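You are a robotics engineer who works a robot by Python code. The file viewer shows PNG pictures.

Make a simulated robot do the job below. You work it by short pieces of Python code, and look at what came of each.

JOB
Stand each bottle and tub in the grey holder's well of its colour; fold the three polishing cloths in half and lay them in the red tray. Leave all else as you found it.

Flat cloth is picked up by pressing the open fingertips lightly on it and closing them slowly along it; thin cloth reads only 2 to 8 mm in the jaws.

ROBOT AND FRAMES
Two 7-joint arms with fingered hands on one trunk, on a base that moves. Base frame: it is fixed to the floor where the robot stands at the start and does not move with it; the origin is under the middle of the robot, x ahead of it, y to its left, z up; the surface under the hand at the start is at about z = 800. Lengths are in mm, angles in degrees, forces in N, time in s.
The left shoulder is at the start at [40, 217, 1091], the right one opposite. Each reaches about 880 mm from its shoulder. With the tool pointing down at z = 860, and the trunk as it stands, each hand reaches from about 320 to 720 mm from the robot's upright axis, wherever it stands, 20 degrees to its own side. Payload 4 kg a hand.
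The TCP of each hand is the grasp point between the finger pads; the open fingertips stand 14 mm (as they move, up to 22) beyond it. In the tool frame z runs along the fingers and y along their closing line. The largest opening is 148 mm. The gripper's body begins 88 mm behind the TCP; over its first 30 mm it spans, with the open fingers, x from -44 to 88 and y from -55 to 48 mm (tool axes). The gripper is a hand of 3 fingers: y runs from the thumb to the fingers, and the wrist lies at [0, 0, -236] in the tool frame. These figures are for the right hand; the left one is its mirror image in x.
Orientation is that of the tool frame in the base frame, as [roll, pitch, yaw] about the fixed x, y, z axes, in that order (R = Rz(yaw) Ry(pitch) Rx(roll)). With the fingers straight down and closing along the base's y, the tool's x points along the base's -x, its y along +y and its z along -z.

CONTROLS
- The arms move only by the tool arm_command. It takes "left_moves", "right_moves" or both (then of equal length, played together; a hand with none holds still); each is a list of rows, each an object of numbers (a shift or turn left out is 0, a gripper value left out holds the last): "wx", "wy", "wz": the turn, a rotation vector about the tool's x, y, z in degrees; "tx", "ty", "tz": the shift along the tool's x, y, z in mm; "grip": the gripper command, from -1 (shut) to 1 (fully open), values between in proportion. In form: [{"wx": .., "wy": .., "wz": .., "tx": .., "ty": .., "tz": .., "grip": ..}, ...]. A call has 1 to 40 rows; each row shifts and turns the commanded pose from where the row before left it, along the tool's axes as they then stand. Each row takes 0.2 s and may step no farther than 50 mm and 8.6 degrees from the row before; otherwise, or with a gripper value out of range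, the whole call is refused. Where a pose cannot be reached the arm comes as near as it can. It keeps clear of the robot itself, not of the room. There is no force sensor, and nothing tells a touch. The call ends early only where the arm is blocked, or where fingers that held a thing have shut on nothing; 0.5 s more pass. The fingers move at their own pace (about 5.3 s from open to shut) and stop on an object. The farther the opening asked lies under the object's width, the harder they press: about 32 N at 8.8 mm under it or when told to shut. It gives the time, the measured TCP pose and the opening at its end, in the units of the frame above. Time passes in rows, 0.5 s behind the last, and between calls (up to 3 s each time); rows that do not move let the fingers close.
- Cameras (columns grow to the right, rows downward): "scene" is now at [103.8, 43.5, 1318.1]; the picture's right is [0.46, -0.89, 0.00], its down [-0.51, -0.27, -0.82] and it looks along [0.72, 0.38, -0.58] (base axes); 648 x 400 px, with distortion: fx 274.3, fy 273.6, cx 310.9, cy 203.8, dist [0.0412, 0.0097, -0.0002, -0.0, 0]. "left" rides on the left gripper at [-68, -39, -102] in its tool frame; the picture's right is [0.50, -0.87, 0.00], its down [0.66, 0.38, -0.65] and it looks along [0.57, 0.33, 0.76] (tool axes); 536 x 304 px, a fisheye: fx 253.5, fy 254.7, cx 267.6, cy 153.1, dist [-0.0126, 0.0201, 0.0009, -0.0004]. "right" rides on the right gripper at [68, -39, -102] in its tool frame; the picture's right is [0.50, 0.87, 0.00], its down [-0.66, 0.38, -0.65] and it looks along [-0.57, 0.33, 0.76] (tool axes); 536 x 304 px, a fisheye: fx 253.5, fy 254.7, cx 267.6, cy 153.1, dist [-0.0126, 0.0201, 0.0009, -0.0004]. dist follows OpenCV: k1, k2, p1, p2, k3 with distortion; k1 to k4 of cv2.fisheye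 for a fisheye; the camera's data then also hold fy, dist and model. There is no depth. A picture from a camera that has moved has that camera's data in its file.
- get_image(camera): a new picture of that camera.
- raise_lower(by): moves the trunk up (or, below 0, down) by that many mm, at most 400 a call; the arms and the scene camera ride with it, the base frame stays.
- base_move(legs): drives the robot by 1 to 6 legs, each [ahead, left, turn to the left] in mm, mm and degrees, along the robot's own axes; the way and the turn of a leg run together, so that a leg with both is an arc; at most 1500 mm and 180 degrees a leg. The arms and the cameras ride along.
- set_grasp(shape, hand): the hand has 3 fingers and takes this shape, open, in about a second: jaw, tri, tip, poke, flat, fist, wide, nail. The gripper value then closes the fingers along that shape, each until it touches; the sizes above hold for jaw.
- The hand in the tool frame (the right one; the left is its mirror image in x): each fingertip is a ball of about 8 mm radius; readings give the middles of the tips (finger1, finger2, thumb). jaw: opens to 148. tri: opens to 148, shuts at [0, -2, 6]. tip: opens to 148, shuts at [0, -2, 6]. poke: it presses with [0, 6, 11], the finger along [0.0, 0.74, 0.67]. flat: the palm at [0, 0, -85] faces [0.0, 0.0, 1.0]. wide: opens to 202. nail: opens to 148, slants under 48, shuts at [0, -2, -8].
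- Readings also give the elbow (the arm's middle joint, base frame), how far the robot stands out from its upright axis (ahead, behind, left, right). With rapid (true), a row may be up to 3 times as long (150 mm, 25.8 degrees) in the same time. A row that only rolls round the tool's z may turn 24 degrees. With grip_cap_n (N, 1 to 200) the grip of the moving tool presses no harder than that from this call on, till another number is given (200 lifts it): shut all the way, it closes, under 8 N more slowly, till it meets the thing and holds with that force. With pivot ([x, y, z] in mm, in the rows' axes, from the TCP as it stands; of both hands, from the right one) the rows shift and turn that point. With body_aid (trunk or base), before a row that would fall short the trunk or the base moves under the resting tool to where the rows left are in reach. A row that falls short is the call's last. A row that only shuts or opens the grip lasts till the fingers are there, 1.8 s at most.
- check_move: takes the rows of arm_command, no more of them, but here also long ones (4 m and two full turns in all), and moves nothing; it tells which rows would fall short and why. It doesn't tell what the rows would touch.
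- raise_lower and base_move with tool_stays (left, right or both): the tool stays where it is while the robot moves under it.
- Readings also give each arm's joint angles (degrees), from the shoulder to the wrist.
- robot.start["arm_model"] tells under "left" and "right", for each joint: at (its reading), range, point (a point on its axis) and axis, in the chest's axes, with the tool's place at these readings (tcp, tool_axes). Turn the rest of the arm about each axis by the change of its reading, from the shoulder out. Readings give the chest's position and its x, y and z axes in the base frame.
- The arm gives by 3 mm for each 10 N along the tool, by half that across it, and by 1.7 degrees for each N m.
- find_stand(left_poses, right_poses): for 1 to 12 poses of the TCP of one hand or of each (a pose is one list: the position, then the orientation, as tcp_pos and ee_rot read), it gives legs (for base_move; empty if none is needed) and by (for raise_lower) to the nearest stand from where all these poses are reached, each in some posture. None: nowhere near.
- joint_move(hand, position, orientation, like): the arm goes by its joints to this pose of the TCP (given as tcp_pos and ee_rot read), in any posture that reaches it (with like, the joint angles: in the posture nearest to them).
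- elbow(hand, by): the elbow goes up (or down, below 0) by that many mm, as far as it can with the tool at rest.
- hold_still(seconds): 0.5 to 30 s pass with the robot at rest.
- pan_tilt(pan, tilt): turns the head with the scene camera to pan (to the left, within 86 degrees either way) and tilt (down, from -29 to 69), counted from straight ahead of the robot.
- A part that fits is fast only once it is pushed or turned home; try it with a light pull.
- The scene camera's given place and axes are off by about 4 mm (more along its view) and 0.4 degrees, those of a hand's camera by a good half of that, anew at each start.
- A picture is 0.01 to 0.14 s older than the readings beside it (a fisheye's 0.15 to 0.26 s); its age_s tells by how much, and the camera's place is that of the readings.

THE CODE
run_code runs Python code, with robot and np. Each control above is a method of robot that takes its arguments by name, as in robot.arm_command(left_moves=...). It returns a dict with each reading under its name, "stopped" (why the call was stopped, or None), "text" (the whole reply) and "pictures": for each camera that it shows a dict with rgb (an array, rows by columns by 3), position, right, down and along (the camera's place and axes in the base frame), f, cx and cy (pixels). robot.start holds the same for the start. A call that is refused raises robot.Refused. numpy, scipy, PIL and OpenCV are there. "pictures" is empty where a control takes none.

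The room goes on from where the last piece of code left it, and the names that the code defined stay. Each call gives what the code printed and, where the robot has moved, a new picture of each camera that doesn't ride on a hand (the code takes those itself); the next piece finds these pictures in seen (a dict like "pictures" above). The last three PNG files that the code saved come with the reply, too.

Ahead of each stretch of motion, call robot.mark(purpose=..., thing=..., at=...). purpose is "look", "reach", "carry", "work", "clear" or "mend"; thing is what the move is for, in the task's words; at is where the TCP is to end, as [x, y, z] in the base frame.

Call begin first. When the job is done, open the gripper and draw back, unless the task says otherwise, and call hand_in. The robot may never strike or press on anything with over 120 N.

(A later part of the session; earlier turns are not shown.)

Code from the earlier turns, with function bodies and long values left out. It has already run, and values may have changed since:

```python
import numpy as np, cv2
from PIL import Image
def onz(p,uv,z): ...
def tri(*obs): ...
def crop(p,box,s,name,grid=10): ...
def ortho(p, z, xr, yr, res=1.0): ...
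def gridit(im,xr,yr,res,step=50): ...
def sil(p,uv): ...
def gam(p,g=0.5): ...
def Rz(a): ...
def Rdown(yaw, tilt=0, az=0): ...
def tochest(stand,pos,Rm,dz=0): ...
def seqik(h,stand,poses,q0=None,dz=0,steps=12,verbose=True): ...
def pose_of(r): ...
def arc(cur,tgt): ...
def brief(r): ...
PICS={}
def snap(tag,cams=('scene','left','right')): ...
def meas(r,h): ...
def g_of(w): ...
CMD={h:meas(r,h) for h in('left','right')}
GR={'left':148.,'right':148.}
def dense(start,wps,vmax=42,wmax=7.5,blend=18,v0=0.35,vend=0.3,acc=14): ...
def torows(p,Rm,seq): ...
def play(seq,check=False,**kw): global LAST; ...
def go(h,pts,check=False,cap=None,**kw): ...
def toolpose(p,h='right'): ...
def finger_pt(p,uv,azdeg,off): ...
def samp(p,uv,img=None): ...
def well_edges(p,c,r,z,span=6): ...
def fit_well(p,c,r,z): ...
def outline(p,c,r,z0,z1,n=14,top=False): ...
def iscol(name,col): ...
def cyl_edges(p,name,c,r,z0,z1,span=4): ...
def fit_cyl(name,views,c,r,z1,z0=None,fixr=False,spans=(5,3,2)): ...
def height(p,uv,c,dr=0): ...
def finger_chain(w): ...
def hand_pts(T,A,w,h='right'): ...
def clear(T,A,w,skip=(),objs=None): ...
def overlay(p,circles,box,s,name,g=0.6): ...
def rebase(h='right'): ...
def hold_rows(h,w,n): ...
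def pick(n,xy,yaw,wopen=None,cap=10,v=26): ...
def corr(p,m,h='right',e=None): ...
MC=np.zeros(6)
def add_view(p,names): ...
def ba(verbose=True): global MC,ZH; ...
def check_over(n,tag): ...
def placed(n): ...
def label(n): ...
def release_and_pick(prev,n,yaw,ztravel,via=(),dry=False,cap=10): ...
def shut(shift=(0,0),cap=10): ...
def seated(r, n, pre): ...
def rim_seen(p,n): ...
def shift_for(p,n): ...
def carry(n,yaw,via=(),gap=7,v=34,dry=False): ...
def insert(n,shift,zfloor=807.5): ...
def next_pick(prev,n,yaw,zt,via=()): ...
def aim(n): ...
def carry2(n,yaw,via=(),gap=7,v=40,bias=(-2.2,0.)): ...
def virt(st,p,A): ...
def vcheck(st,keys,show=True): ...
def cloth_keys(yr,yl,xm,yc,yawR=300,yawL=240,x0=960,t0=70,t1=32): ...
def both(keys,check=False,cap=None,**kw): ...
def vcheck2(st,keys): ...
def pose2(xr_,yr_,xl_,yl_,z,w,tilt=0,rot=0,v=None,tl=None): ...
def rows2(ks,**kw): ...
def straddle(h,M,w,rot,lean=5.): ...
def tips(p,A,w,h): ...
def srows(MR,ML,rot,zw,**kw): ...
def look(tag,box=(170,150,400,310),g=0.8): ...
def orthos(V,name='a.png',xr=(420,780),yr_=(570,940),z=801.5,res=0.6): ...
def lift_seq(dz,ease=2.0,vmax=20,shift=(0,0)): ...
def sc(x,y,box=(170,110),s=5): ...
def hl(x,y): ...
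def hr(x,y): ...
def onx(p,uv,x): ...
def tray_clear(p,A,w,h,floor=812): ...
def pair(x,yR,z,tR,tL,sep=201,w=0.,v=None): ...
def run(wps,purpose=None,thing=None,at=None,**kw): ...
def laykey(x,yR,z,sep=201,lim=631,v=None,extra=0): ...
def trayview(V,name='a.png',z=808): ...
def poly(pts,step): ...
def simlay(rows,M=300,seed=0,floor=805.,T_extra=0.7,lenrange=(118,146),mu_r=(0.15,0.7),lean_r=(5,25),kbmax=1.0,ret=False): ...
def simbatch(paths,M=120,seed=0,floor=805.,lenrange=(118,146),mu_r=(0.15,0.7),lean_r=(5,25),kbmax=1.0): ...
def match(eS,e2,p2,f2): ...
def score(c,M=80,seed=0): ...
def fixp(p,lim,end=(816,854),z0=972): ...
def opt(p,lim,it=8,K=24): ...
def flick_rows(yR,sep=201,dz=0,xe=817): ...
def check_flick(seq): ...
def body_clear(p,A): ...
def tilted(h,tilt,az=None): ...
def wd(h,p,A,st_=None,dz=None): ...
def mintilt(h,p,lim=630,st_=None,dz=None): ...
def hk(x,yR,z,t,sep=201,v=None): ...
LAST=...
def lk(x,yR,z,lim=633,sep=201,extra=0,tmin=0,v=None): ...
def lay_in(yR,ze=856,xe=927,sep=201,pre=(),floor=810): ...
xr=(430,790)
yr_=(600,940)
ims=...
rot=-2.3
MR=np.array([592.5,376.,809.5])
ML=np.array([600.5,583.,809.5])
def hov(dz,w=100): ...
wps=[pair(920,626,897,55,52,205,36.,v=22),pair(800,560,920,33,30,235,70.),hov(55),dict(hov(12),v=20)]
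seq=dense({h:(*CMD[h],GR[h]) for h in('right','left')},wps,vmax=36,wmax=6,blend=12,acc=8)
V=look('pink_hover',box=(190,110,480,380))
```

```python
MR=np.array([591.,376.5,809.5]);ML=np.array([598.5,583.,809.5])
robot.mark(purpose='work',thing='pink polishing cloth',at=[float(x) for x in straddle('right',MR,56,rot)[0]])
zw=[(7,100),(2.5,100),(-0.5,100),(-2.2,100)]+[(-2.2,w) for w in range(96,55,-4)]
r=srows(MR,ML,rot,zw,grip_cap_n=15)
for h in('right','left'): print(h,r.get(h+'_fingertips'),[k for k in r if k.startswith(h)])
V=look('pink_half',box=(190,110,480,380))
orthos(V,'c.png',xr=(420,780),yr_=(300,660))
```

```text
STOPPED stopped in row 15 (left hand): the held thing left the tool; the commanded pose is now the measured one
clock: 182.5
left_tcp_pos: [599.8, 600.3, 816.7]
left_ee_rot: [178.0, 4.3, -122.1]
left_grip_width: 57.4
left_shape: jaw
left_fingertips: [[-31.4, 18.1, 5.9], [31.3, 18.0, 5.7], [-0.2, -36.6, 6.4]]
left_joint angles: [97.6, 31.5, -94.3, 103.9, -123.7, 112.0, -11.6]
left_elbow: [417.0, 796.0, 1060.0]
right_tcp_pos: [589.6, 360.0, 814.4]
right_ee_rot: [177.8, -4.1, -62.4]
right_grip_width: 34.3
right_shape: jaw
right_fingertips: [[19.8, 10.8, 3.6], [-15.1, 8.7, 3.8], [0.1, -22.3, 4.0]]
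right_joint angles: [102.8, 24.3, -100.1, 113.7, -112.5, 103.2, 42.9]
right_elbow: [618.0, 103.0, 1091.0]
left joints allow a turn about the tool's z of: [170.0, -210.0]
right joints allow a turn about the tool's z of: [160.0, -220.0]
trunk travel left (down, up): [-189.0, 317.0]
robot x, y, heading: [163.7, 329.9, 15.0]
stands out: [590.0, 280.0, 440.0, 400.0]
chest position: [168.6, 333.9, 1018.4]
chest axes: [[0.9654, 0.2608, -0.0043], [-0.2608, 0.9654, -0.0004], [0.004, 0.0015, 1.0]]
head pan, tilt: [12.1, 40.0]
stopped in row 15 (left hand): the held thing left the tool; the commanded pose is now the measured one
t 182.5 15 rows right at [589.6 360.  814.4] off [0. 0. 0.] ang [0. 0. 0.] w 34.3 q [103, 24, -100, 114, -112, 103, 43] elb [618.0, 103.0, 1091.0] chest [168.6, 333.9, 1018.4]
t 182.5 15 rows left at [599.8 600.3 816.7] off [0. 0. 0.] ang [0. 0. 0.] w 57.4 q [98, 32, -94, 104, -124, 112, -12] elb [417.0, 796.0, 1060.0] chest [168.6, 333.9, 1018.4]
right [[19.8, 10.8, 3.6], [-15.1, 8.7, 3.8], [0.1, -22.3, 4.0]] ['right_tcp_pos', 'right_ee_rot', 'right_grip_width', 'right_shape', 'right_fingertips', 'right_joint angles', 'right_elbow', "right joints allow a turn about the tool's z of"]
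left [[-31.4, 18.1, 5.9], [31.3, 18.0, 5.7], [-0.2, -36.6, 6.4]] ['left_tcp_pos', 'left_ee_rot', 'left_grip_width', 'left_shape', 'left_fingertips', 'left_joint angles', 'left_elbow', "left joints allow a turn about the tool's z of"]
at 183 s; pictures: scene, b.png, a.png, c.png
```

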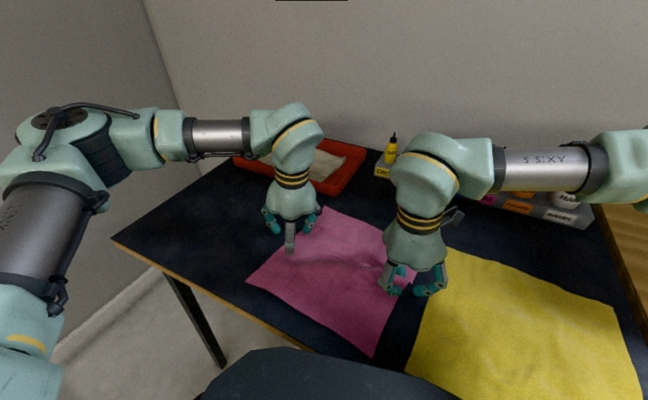

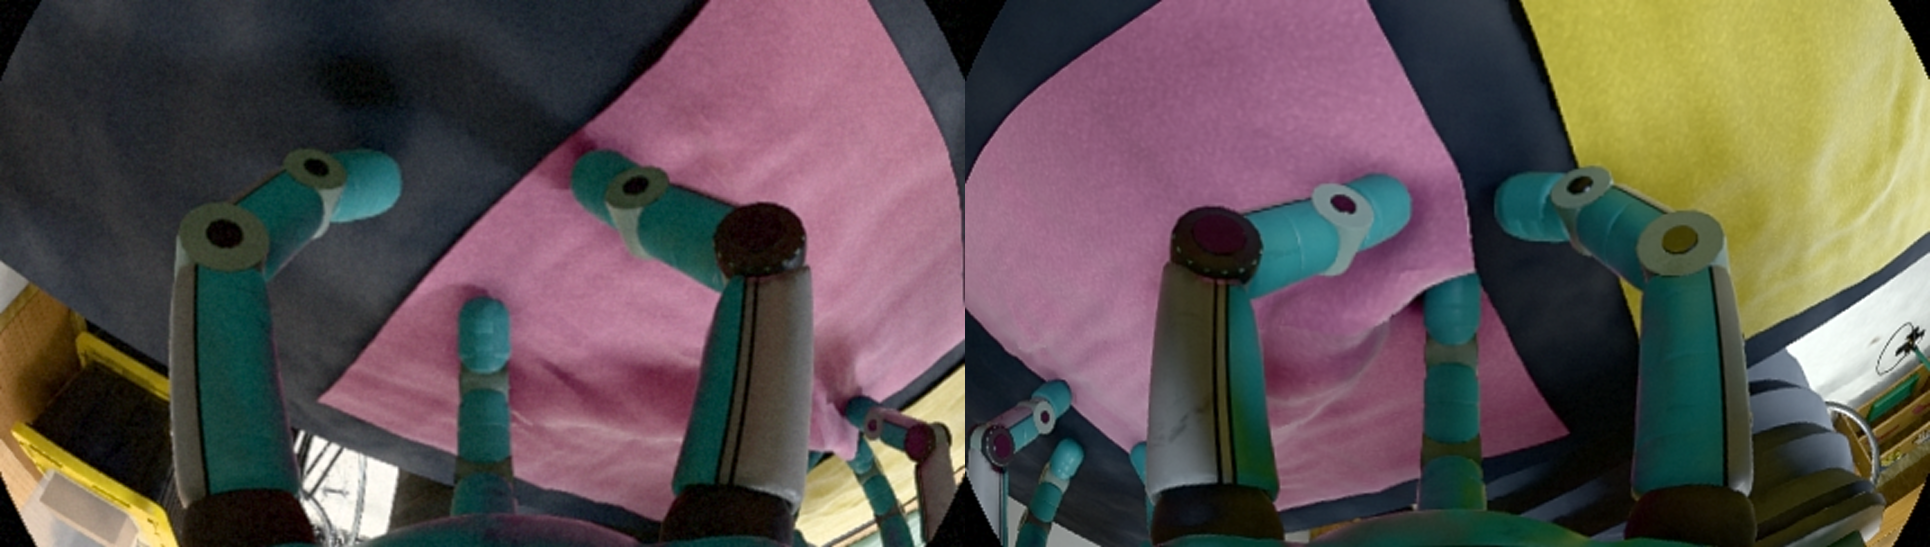

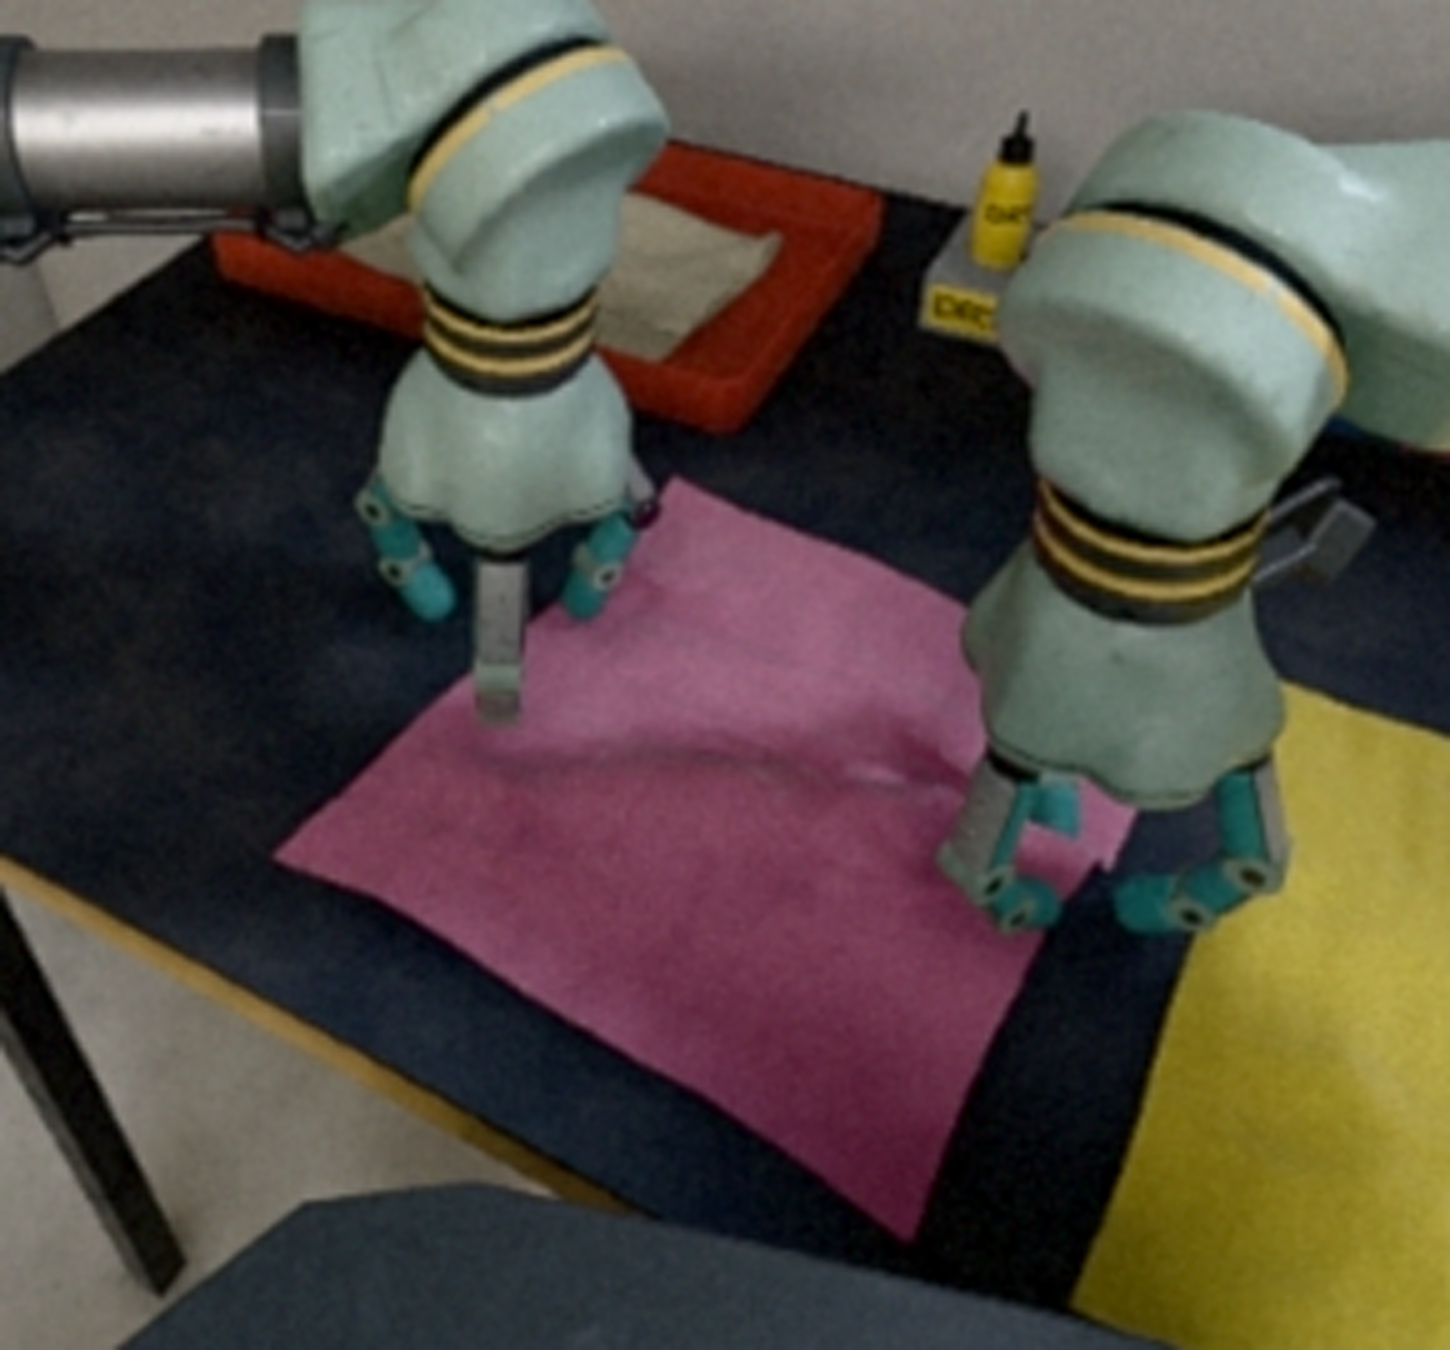

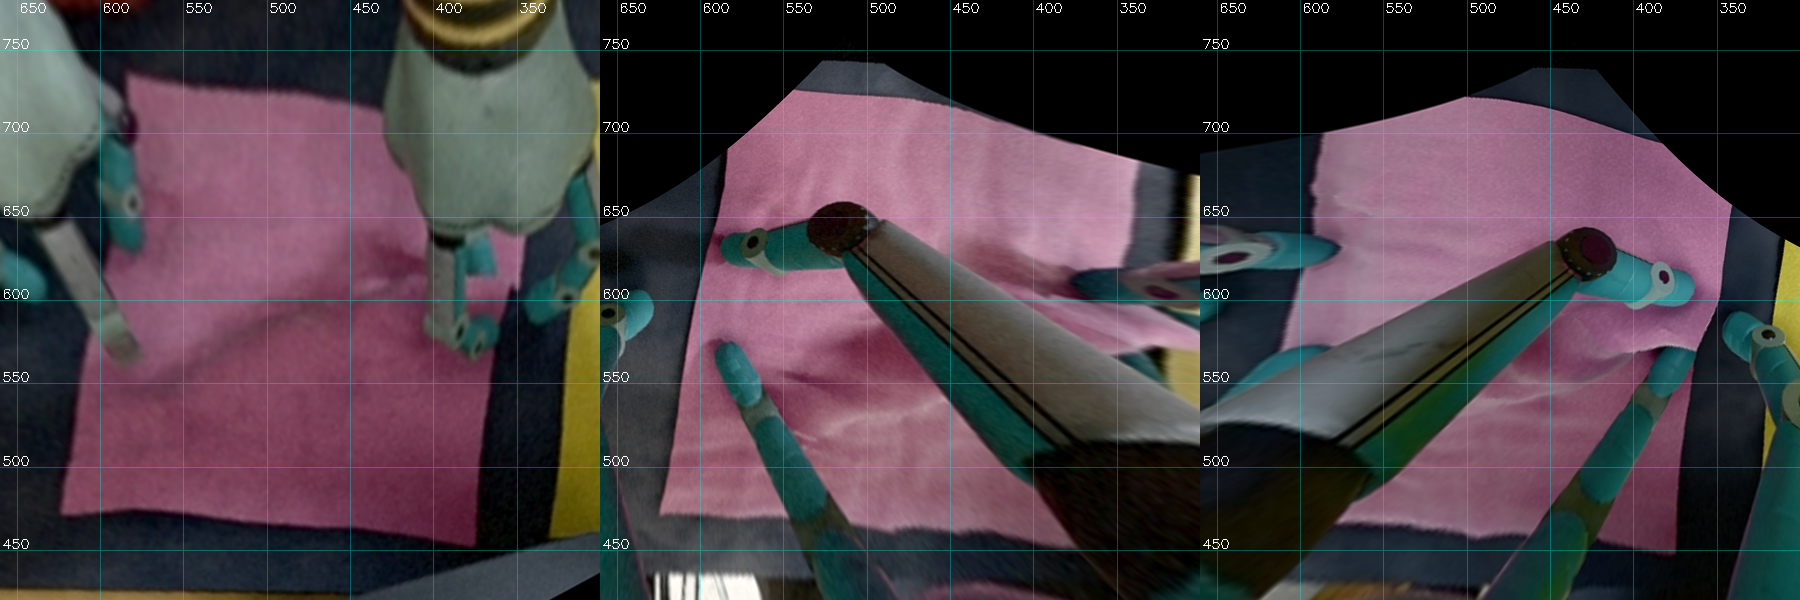

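```python
for h in('right','left'):
    p,A=meas(LAST,h);T=p+np.array(LAST[h+'_fingertips'])@A.T;print(h,T.round(1).tolist())
c=robot.check_move(left_moves=[{}],right_moves=[{}]);print(c['text'])
S_,L_,R_=V
Image.fromarray(np.hstack([cv2.resize(gam(p,0.9)['rgb'][40:280,130:420],None,fx=3.2,fy=3.2,interpolation=cv2.INTER_CUBIC) for p in (L_,R_)])).save('a.png')
crop(gam(L_,0.9),(400,170,536,304),7,'b.png',10)
```

```text
right [[589.2, 337.2, 812.6], [574.9, 369.0, 809.9], [609.4, 369.9, 809.6]]
left [[601.2, 636.9, 813.8], [568.0, 583.8, 809.3], [631.0, 581.6, 809.1]]
every row is in reach
left fingertips at the last pose, as now bent (base frame): [[601.0, 637.0, 813.0], [568.0, 584.0, 809.0], [632.0, 581.0, 808.0]]
right fingertips at the last pose, as now bent (base frame): [[589.0, 337.0, 811.0], [575.0, 369.0, 809.0], [609.0, 370.0, 809.0]]
at 183 s; pictures: scene, a.png, b.png
```

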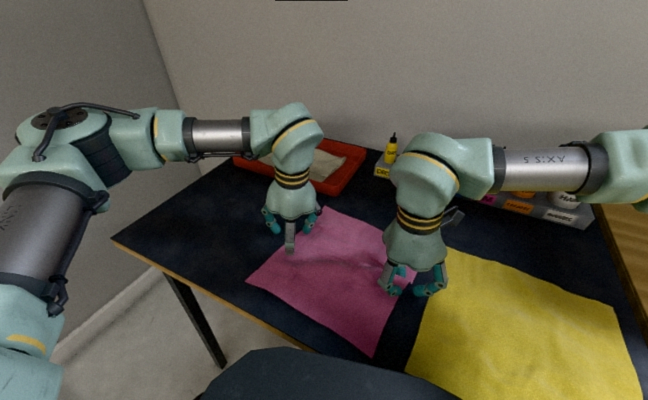

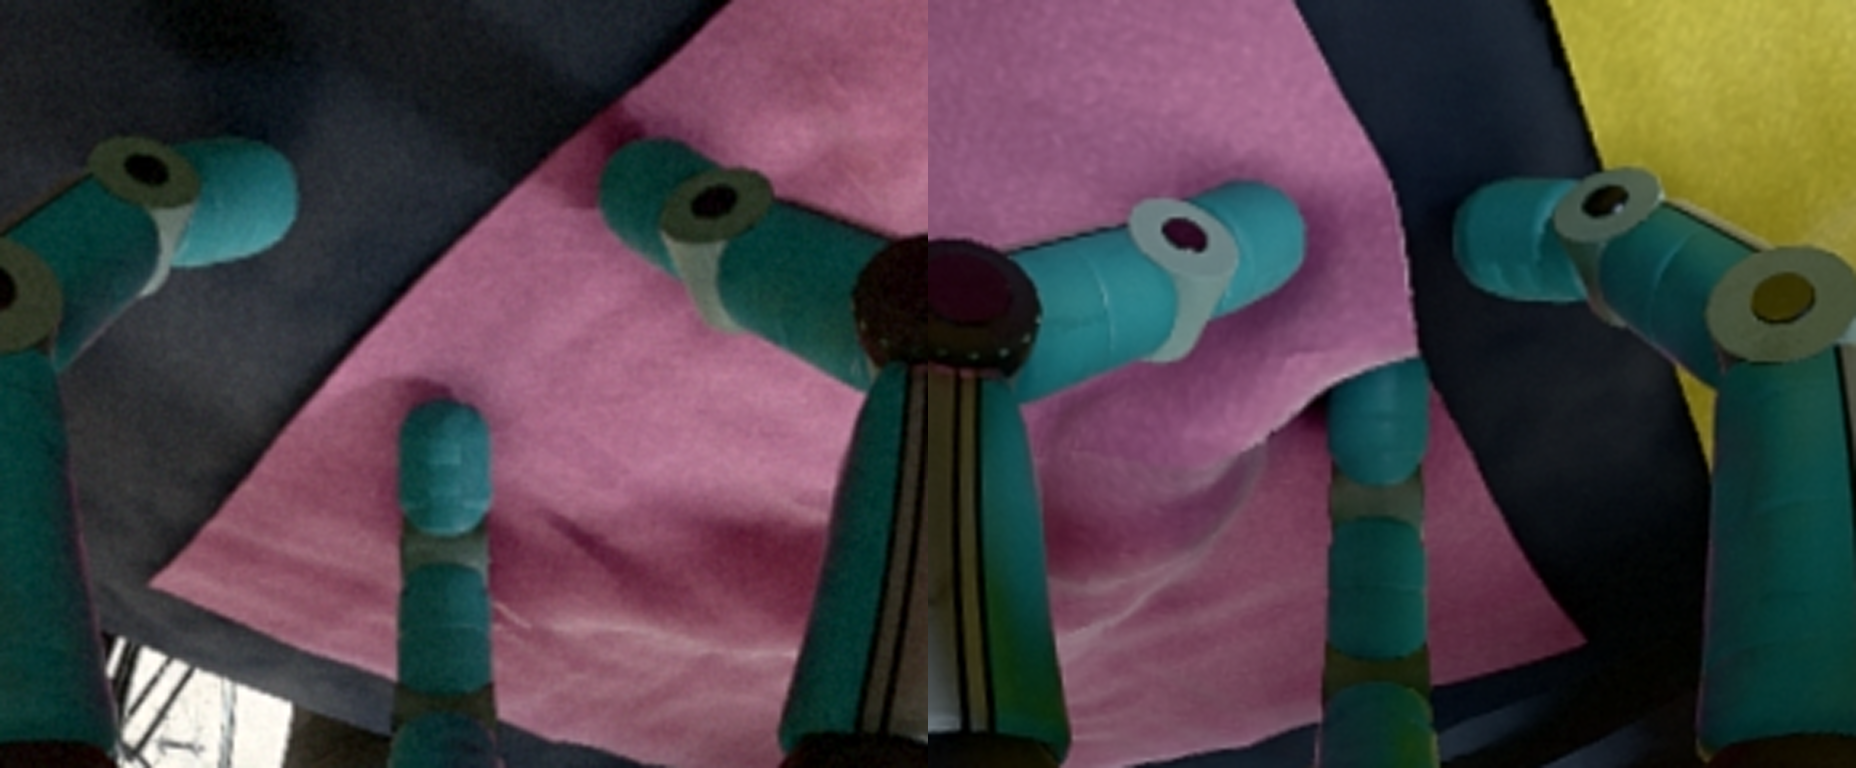

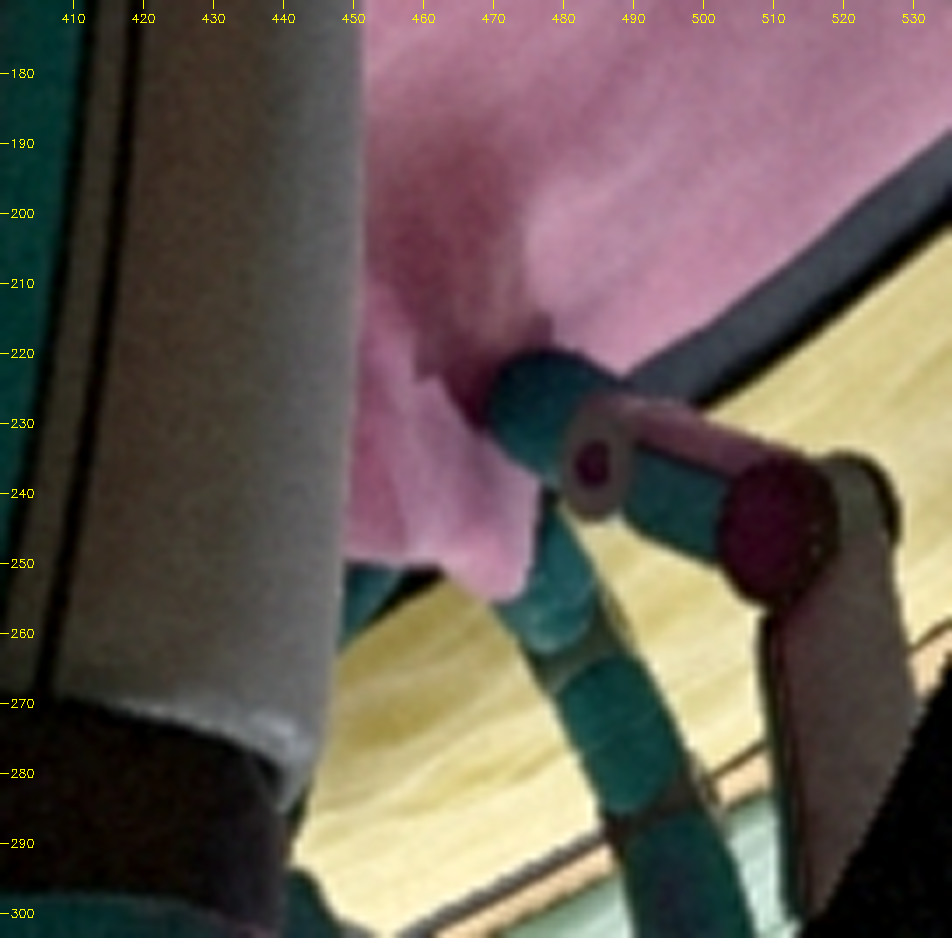

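```python
Rc=corr(R_,MC)
def a2(x,y): return np.array([130+(x-928+.5)/3.2-.5,40+(y+.5)/3.2-.5])
print(tri((L_,(474,254)),(Rc,a2(1422,358))))
for q in [(1585,640),(1500,520),(1435,395),(1405,250),(1392,185),(1365,130),(1297,0)]:
    print(q,onz(Rc,a2(*q),801.5).round(1))
xr=(430,740);yr_=(320,630)
im=np.hstack([gridit(ortho(gam(p,0.9),801.5,xr,yr_,0.35),xr,yr_,0.35,25) for p in (L_,Rc)]);Image.fromarray(im).save('a.png')
crop(gam(S_,0.9),(240,200,430,370),8,'b.png',10)
```

```text
(array([590.2, 354.6, 825.7]), [[-1.2, 2.5], [-2.8, -5.5]])
(1585, 640) [449.6 375.  801.5]
(1500, 520) [516.6 371.3 801.5]
(1435, 395) [558.9 365.  801.5]
(1405, 250) [590.2 353.1 801.5]
(1392, 185) [602.  348.5 801.5]
(1365, 130) [612.5 346.9 801.5]
(1297, 0) [635.7 343.8 801.5]
at 183 s; pictures: a.png, b.png
```

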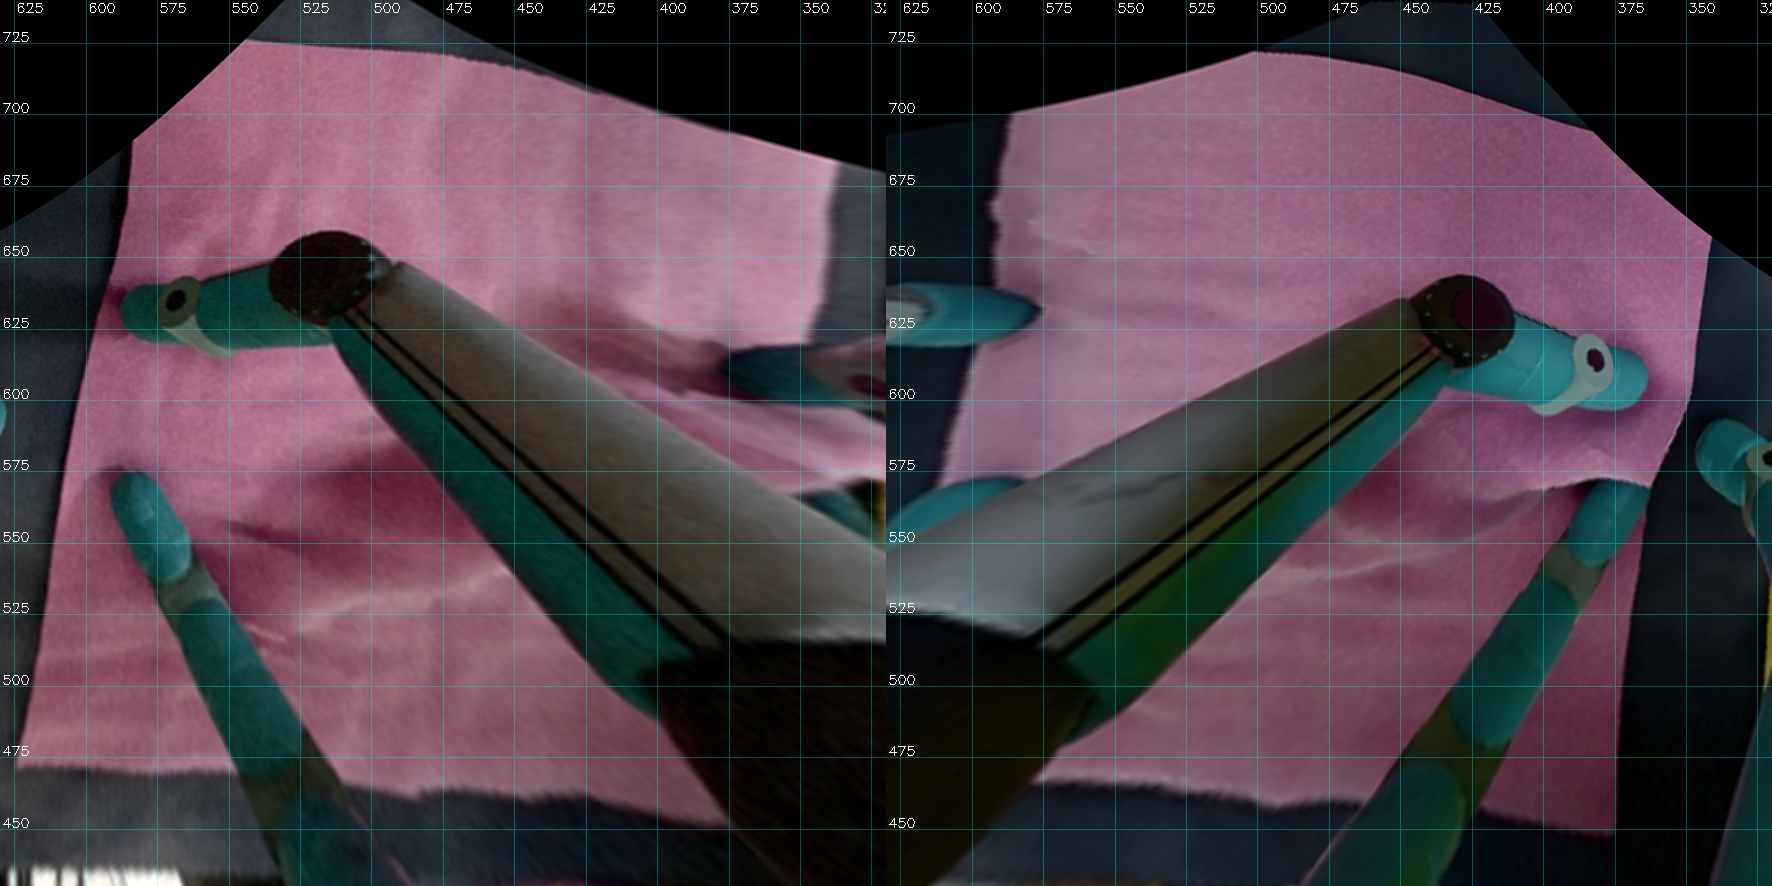

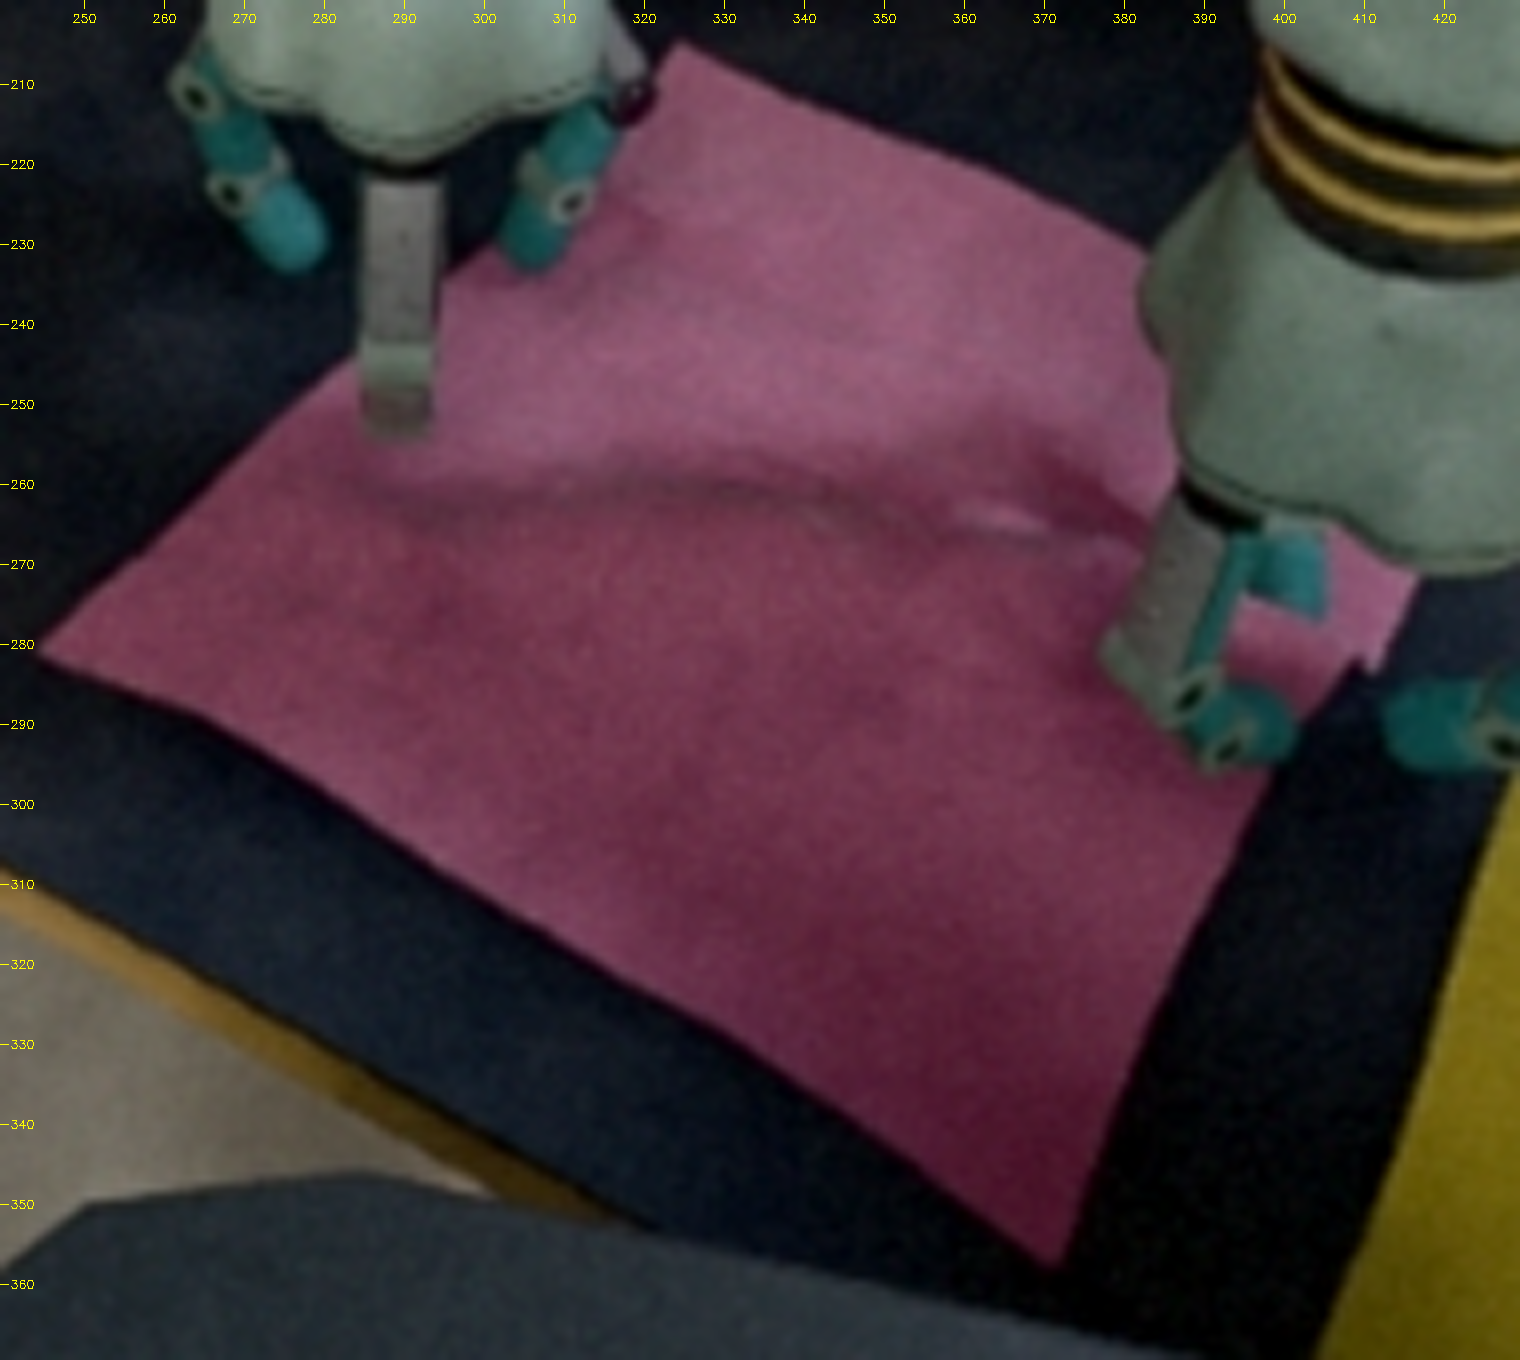

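```python
def srows2(R_rows,L_rows,**kw):
    return play({'right':[straddle('right',np.array(M)+[0,0,dz],w,ro) for M,dz,w,ro in R_rows],'left':[straddle('left',np.array(M)+[0,0,dz],w,ro) for M,dz,w,ro in L_rows]},**kw)
MR0=np.array([591.,371.5,809.5]);ML0=np.array([599.5,582.8,809.5])
MR=np.array([569.5,377.,809.5]);ML=np.array([599.5,581.5,809.5]);roR,roL=-13.,-11.
f=[0,0.2,0.5,0.8,1,1,1,1]
Rr=[(MR0+(MR-MR0)*a,dz,w,-2.3+(roR+2.3)*a) for a,dz,w in zip(f,(5,6.5,6.5,6.5,6.5,5.5,2,-0.4),(34,38,43,48,50,50,50,50))]
Lr=[(ML0+(ML-ML0)*a,dz,w,-2.3+(roL+2.3)*a) for a,dz,w in zip(f,(4,7,7,7,7,5,1,-2.8),(58,64,70,77,84,84,84,84))]
robot.mark(purpose='mend',thing='pink polishing cloth',at=[float(x) for x in straddle('right',MR,50,roR)[0]])
r=srows2(Rr,Lr,grip_cap_n=40)
def btips(r,h):
    p,A=meas(r,h);return (p+np.array(r[h+'_fingertips'])@A.T).round(1).tolist()
for h in('right','left'): print(h,btips(r,h))
def pv(V,xr=(430,740),yr_=(320,630)):
    im=np.hstack([gridit(ortho(gam(p,0.9),801.5,xr,yr_,0.35),xr,yr_,0.35,25) for p in (V[1],corr(V[2],MC))]);Image.fromarray(im).save('c.png')
V=look('pink_re',box=(220,180,450,380));pv(V)
```

```text
t 184.7 8 rows right at [565.4 361.6 816.7] off [-0.5  0.1  0.2] ang [ 0.1 -0.1  0.1] w 50.4 q [102, 24, -98, 117, -113, 105, 57] elb [619.0, 107.0, 1086.0] chest [168.2, 333.7, 1018.5]
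t 184.7 8 rows left at [604.7 605.4 816.9] off [ 0.5 -0.   2. ] ang [-0.2  0.   0.2] w 83.6 q [98, 32, -96, 103, -122, 110, -21] elb [415.0, 797.0, 1065.0] chest [168.2, 333.7, 1018.5]
right [[558.4, 329.8, 813.7], [541.5, 383.1, 810.3], [596.8, 370.2, 809.3]]
left [[614.6, 654.0, 815.1], [558.1, 589.6, 810.3], [642.8, 572.8, 808.6]]
at 185 s; pictures: scene, b.png, a.png, c.png
```

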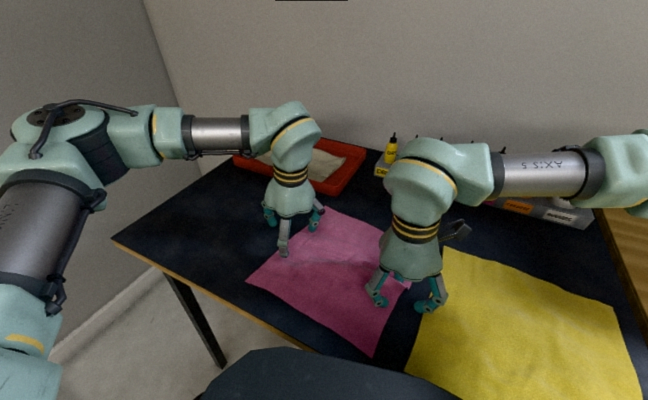

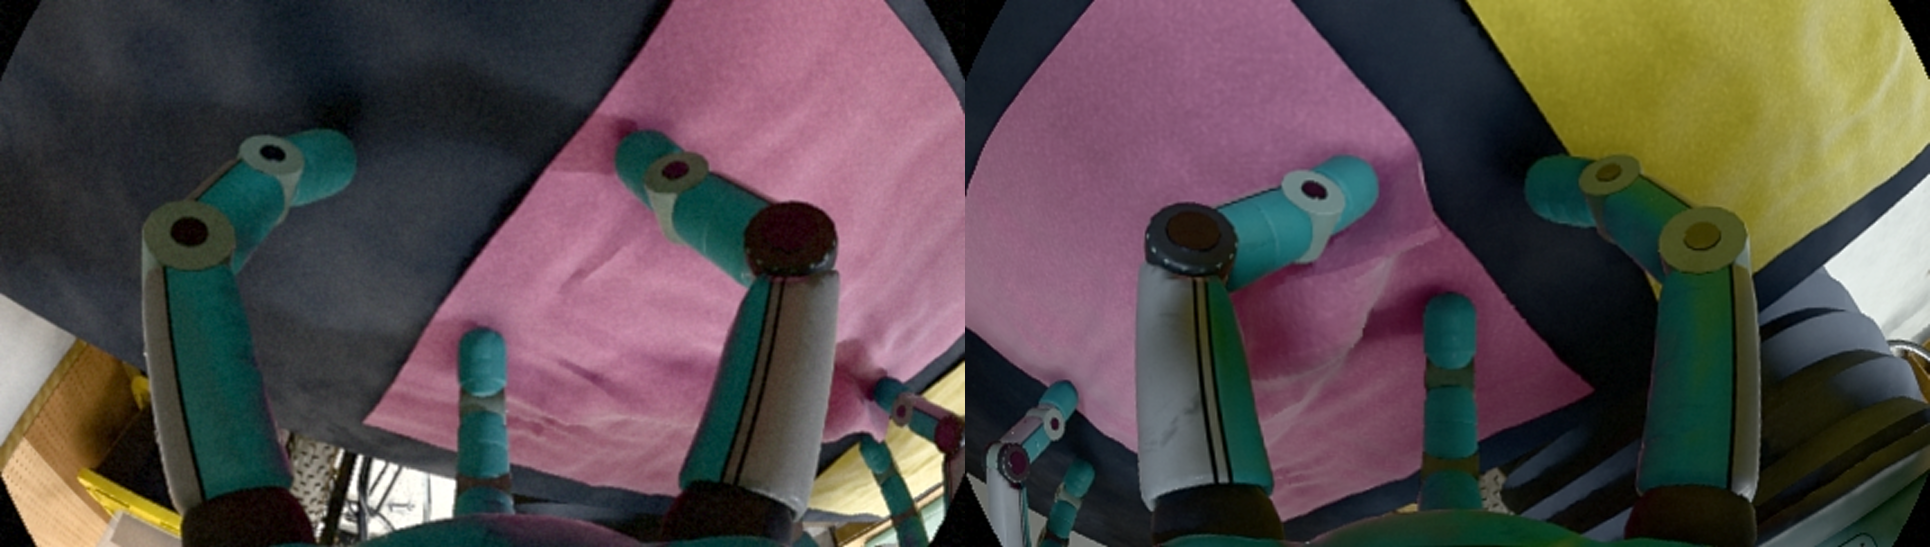

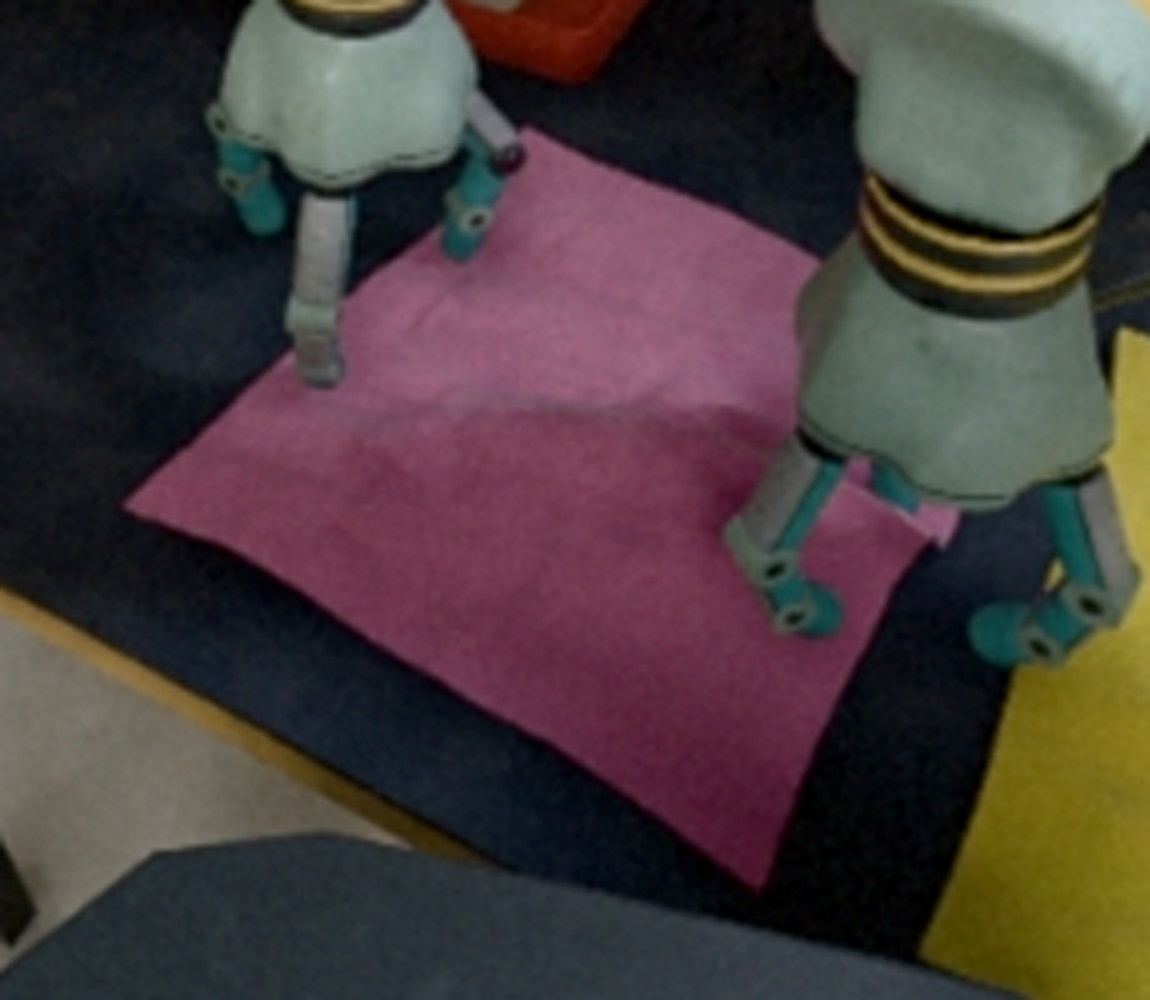

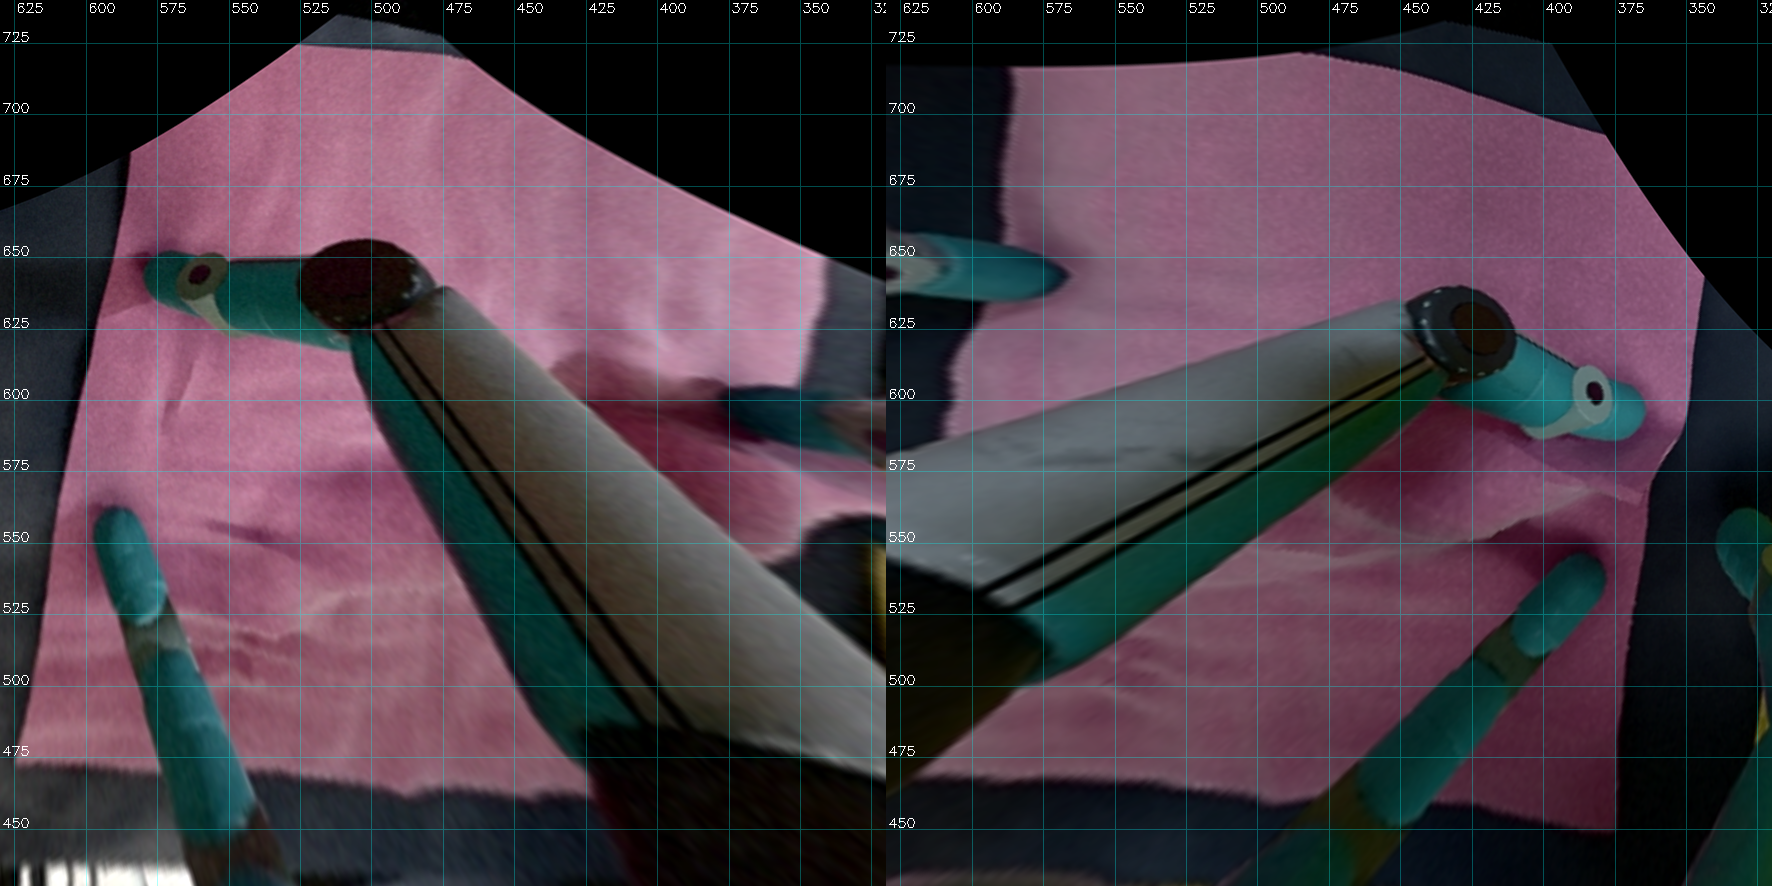

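```python
robot.mark(purpose='work',thing='pink polishing cloth',at=[float(x) for x in straddle('right',MR,30,roR)[0]])
wl=[80,76,72,68,64,60,56,52,48];wr=[50,50,50,50,46,42,38,34,30]
r=srows2([(MR,-1.5,w,roR) for w in wr],[(ML,-2.8,w,roL) for w in wl])
for h in('right','left'): print(h,btips(r,h))
V=look('pink_h2',box=(220,180,450,380));pv(V)
```

```text
STOPPED stopped in row 9 (left hand): the held thing left the tool; the commanded pose is now the measured one
clock: 187.4
left_tcp_pos: [603.2, 597.4, 816.0]
left_ee_rot: [177.5, 4.3, -130.9]
left_grip_width: 51.8
left_shape: jaw
left_fingertips: [[-27.8, 17.0, 6.1], [26.5, 14.7, 5.2], [0.4, -33.8, 5.2]]
left_joint angles: [98.4, 30.8, -95.6, 103.6, -122.7, 110.4, -19.3]
left_elbow: [419.0, 793.0, 1065.0]
right_tcp_pos: [568.4, 367.2, 816.3]
right_ee_rot: [178.1, -4.3, -72.9]
right_grip_width: 33.2
right_shape: jaw
right_fingertips: [[18.7, 11.2, 6.1], [-24.0, 15.4, 5.1], [0.2, -23.2, 5.3]]
right_joint angles: [101.7, 22.9, -97.7, 116.2, -113.1, 105.0, 56.9]
right_elbow: [619.0, 112.0, 1086.0]
left joints allow a turn about the tool's z of: [160.0, -220.0]
right joints allow a turn about the tool's z of: [150.0, -230.0]
trunk travel left (down, up): [-189.0, 317.0]
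robot x, y, heading: [163.8, 329.9, 15.0]
stands out: [600.0, 280.0, 440.0, 390.0]
chest position: [169.0, 334.0, 1018.4]
chest axes: [[0.9654, 0.2609, -0.0046], [-0.2609, 0.9654, -0.0004], [0.0043, 0.0016, 1.0]]
head pan, tilt: [12.1, 40.0]
stopped in row 9 (left hand): the held thing left the tool; the commanded pose is now the measured one
t 187.4 9 rows right at [568.4 367.2 816.3] off [0. 0. 0.] ang [0. 0. 0.] w 33.2 q [102, 23, -98, 116, -113, 105, 57] elb [619.0, 112.0, 1086.0] chest [169.0, 334.0, 1018.4]
t 187.4 9 rows left at [603.2 597.4 816. ] off [0. 0. 0.] ang [0. 0. 0.] w 51.8 q [98, 31, -96, 104, -123, 110, -19] elb [419.0, 793.0, 1065.0] chest [169.0, 334.0, 1018.4]
right [[563.1, 345.6, 812.0], [546.6, 385.2, 809.9], [590.6, 373.3, 810.3]]
left [[608.6, 630.0, 812.7], [574.8, 587.4, 809.5], [628.6, 575.5, 809.3]]
at 188 s; pictures: scene, b.png, a.png, c.png
```

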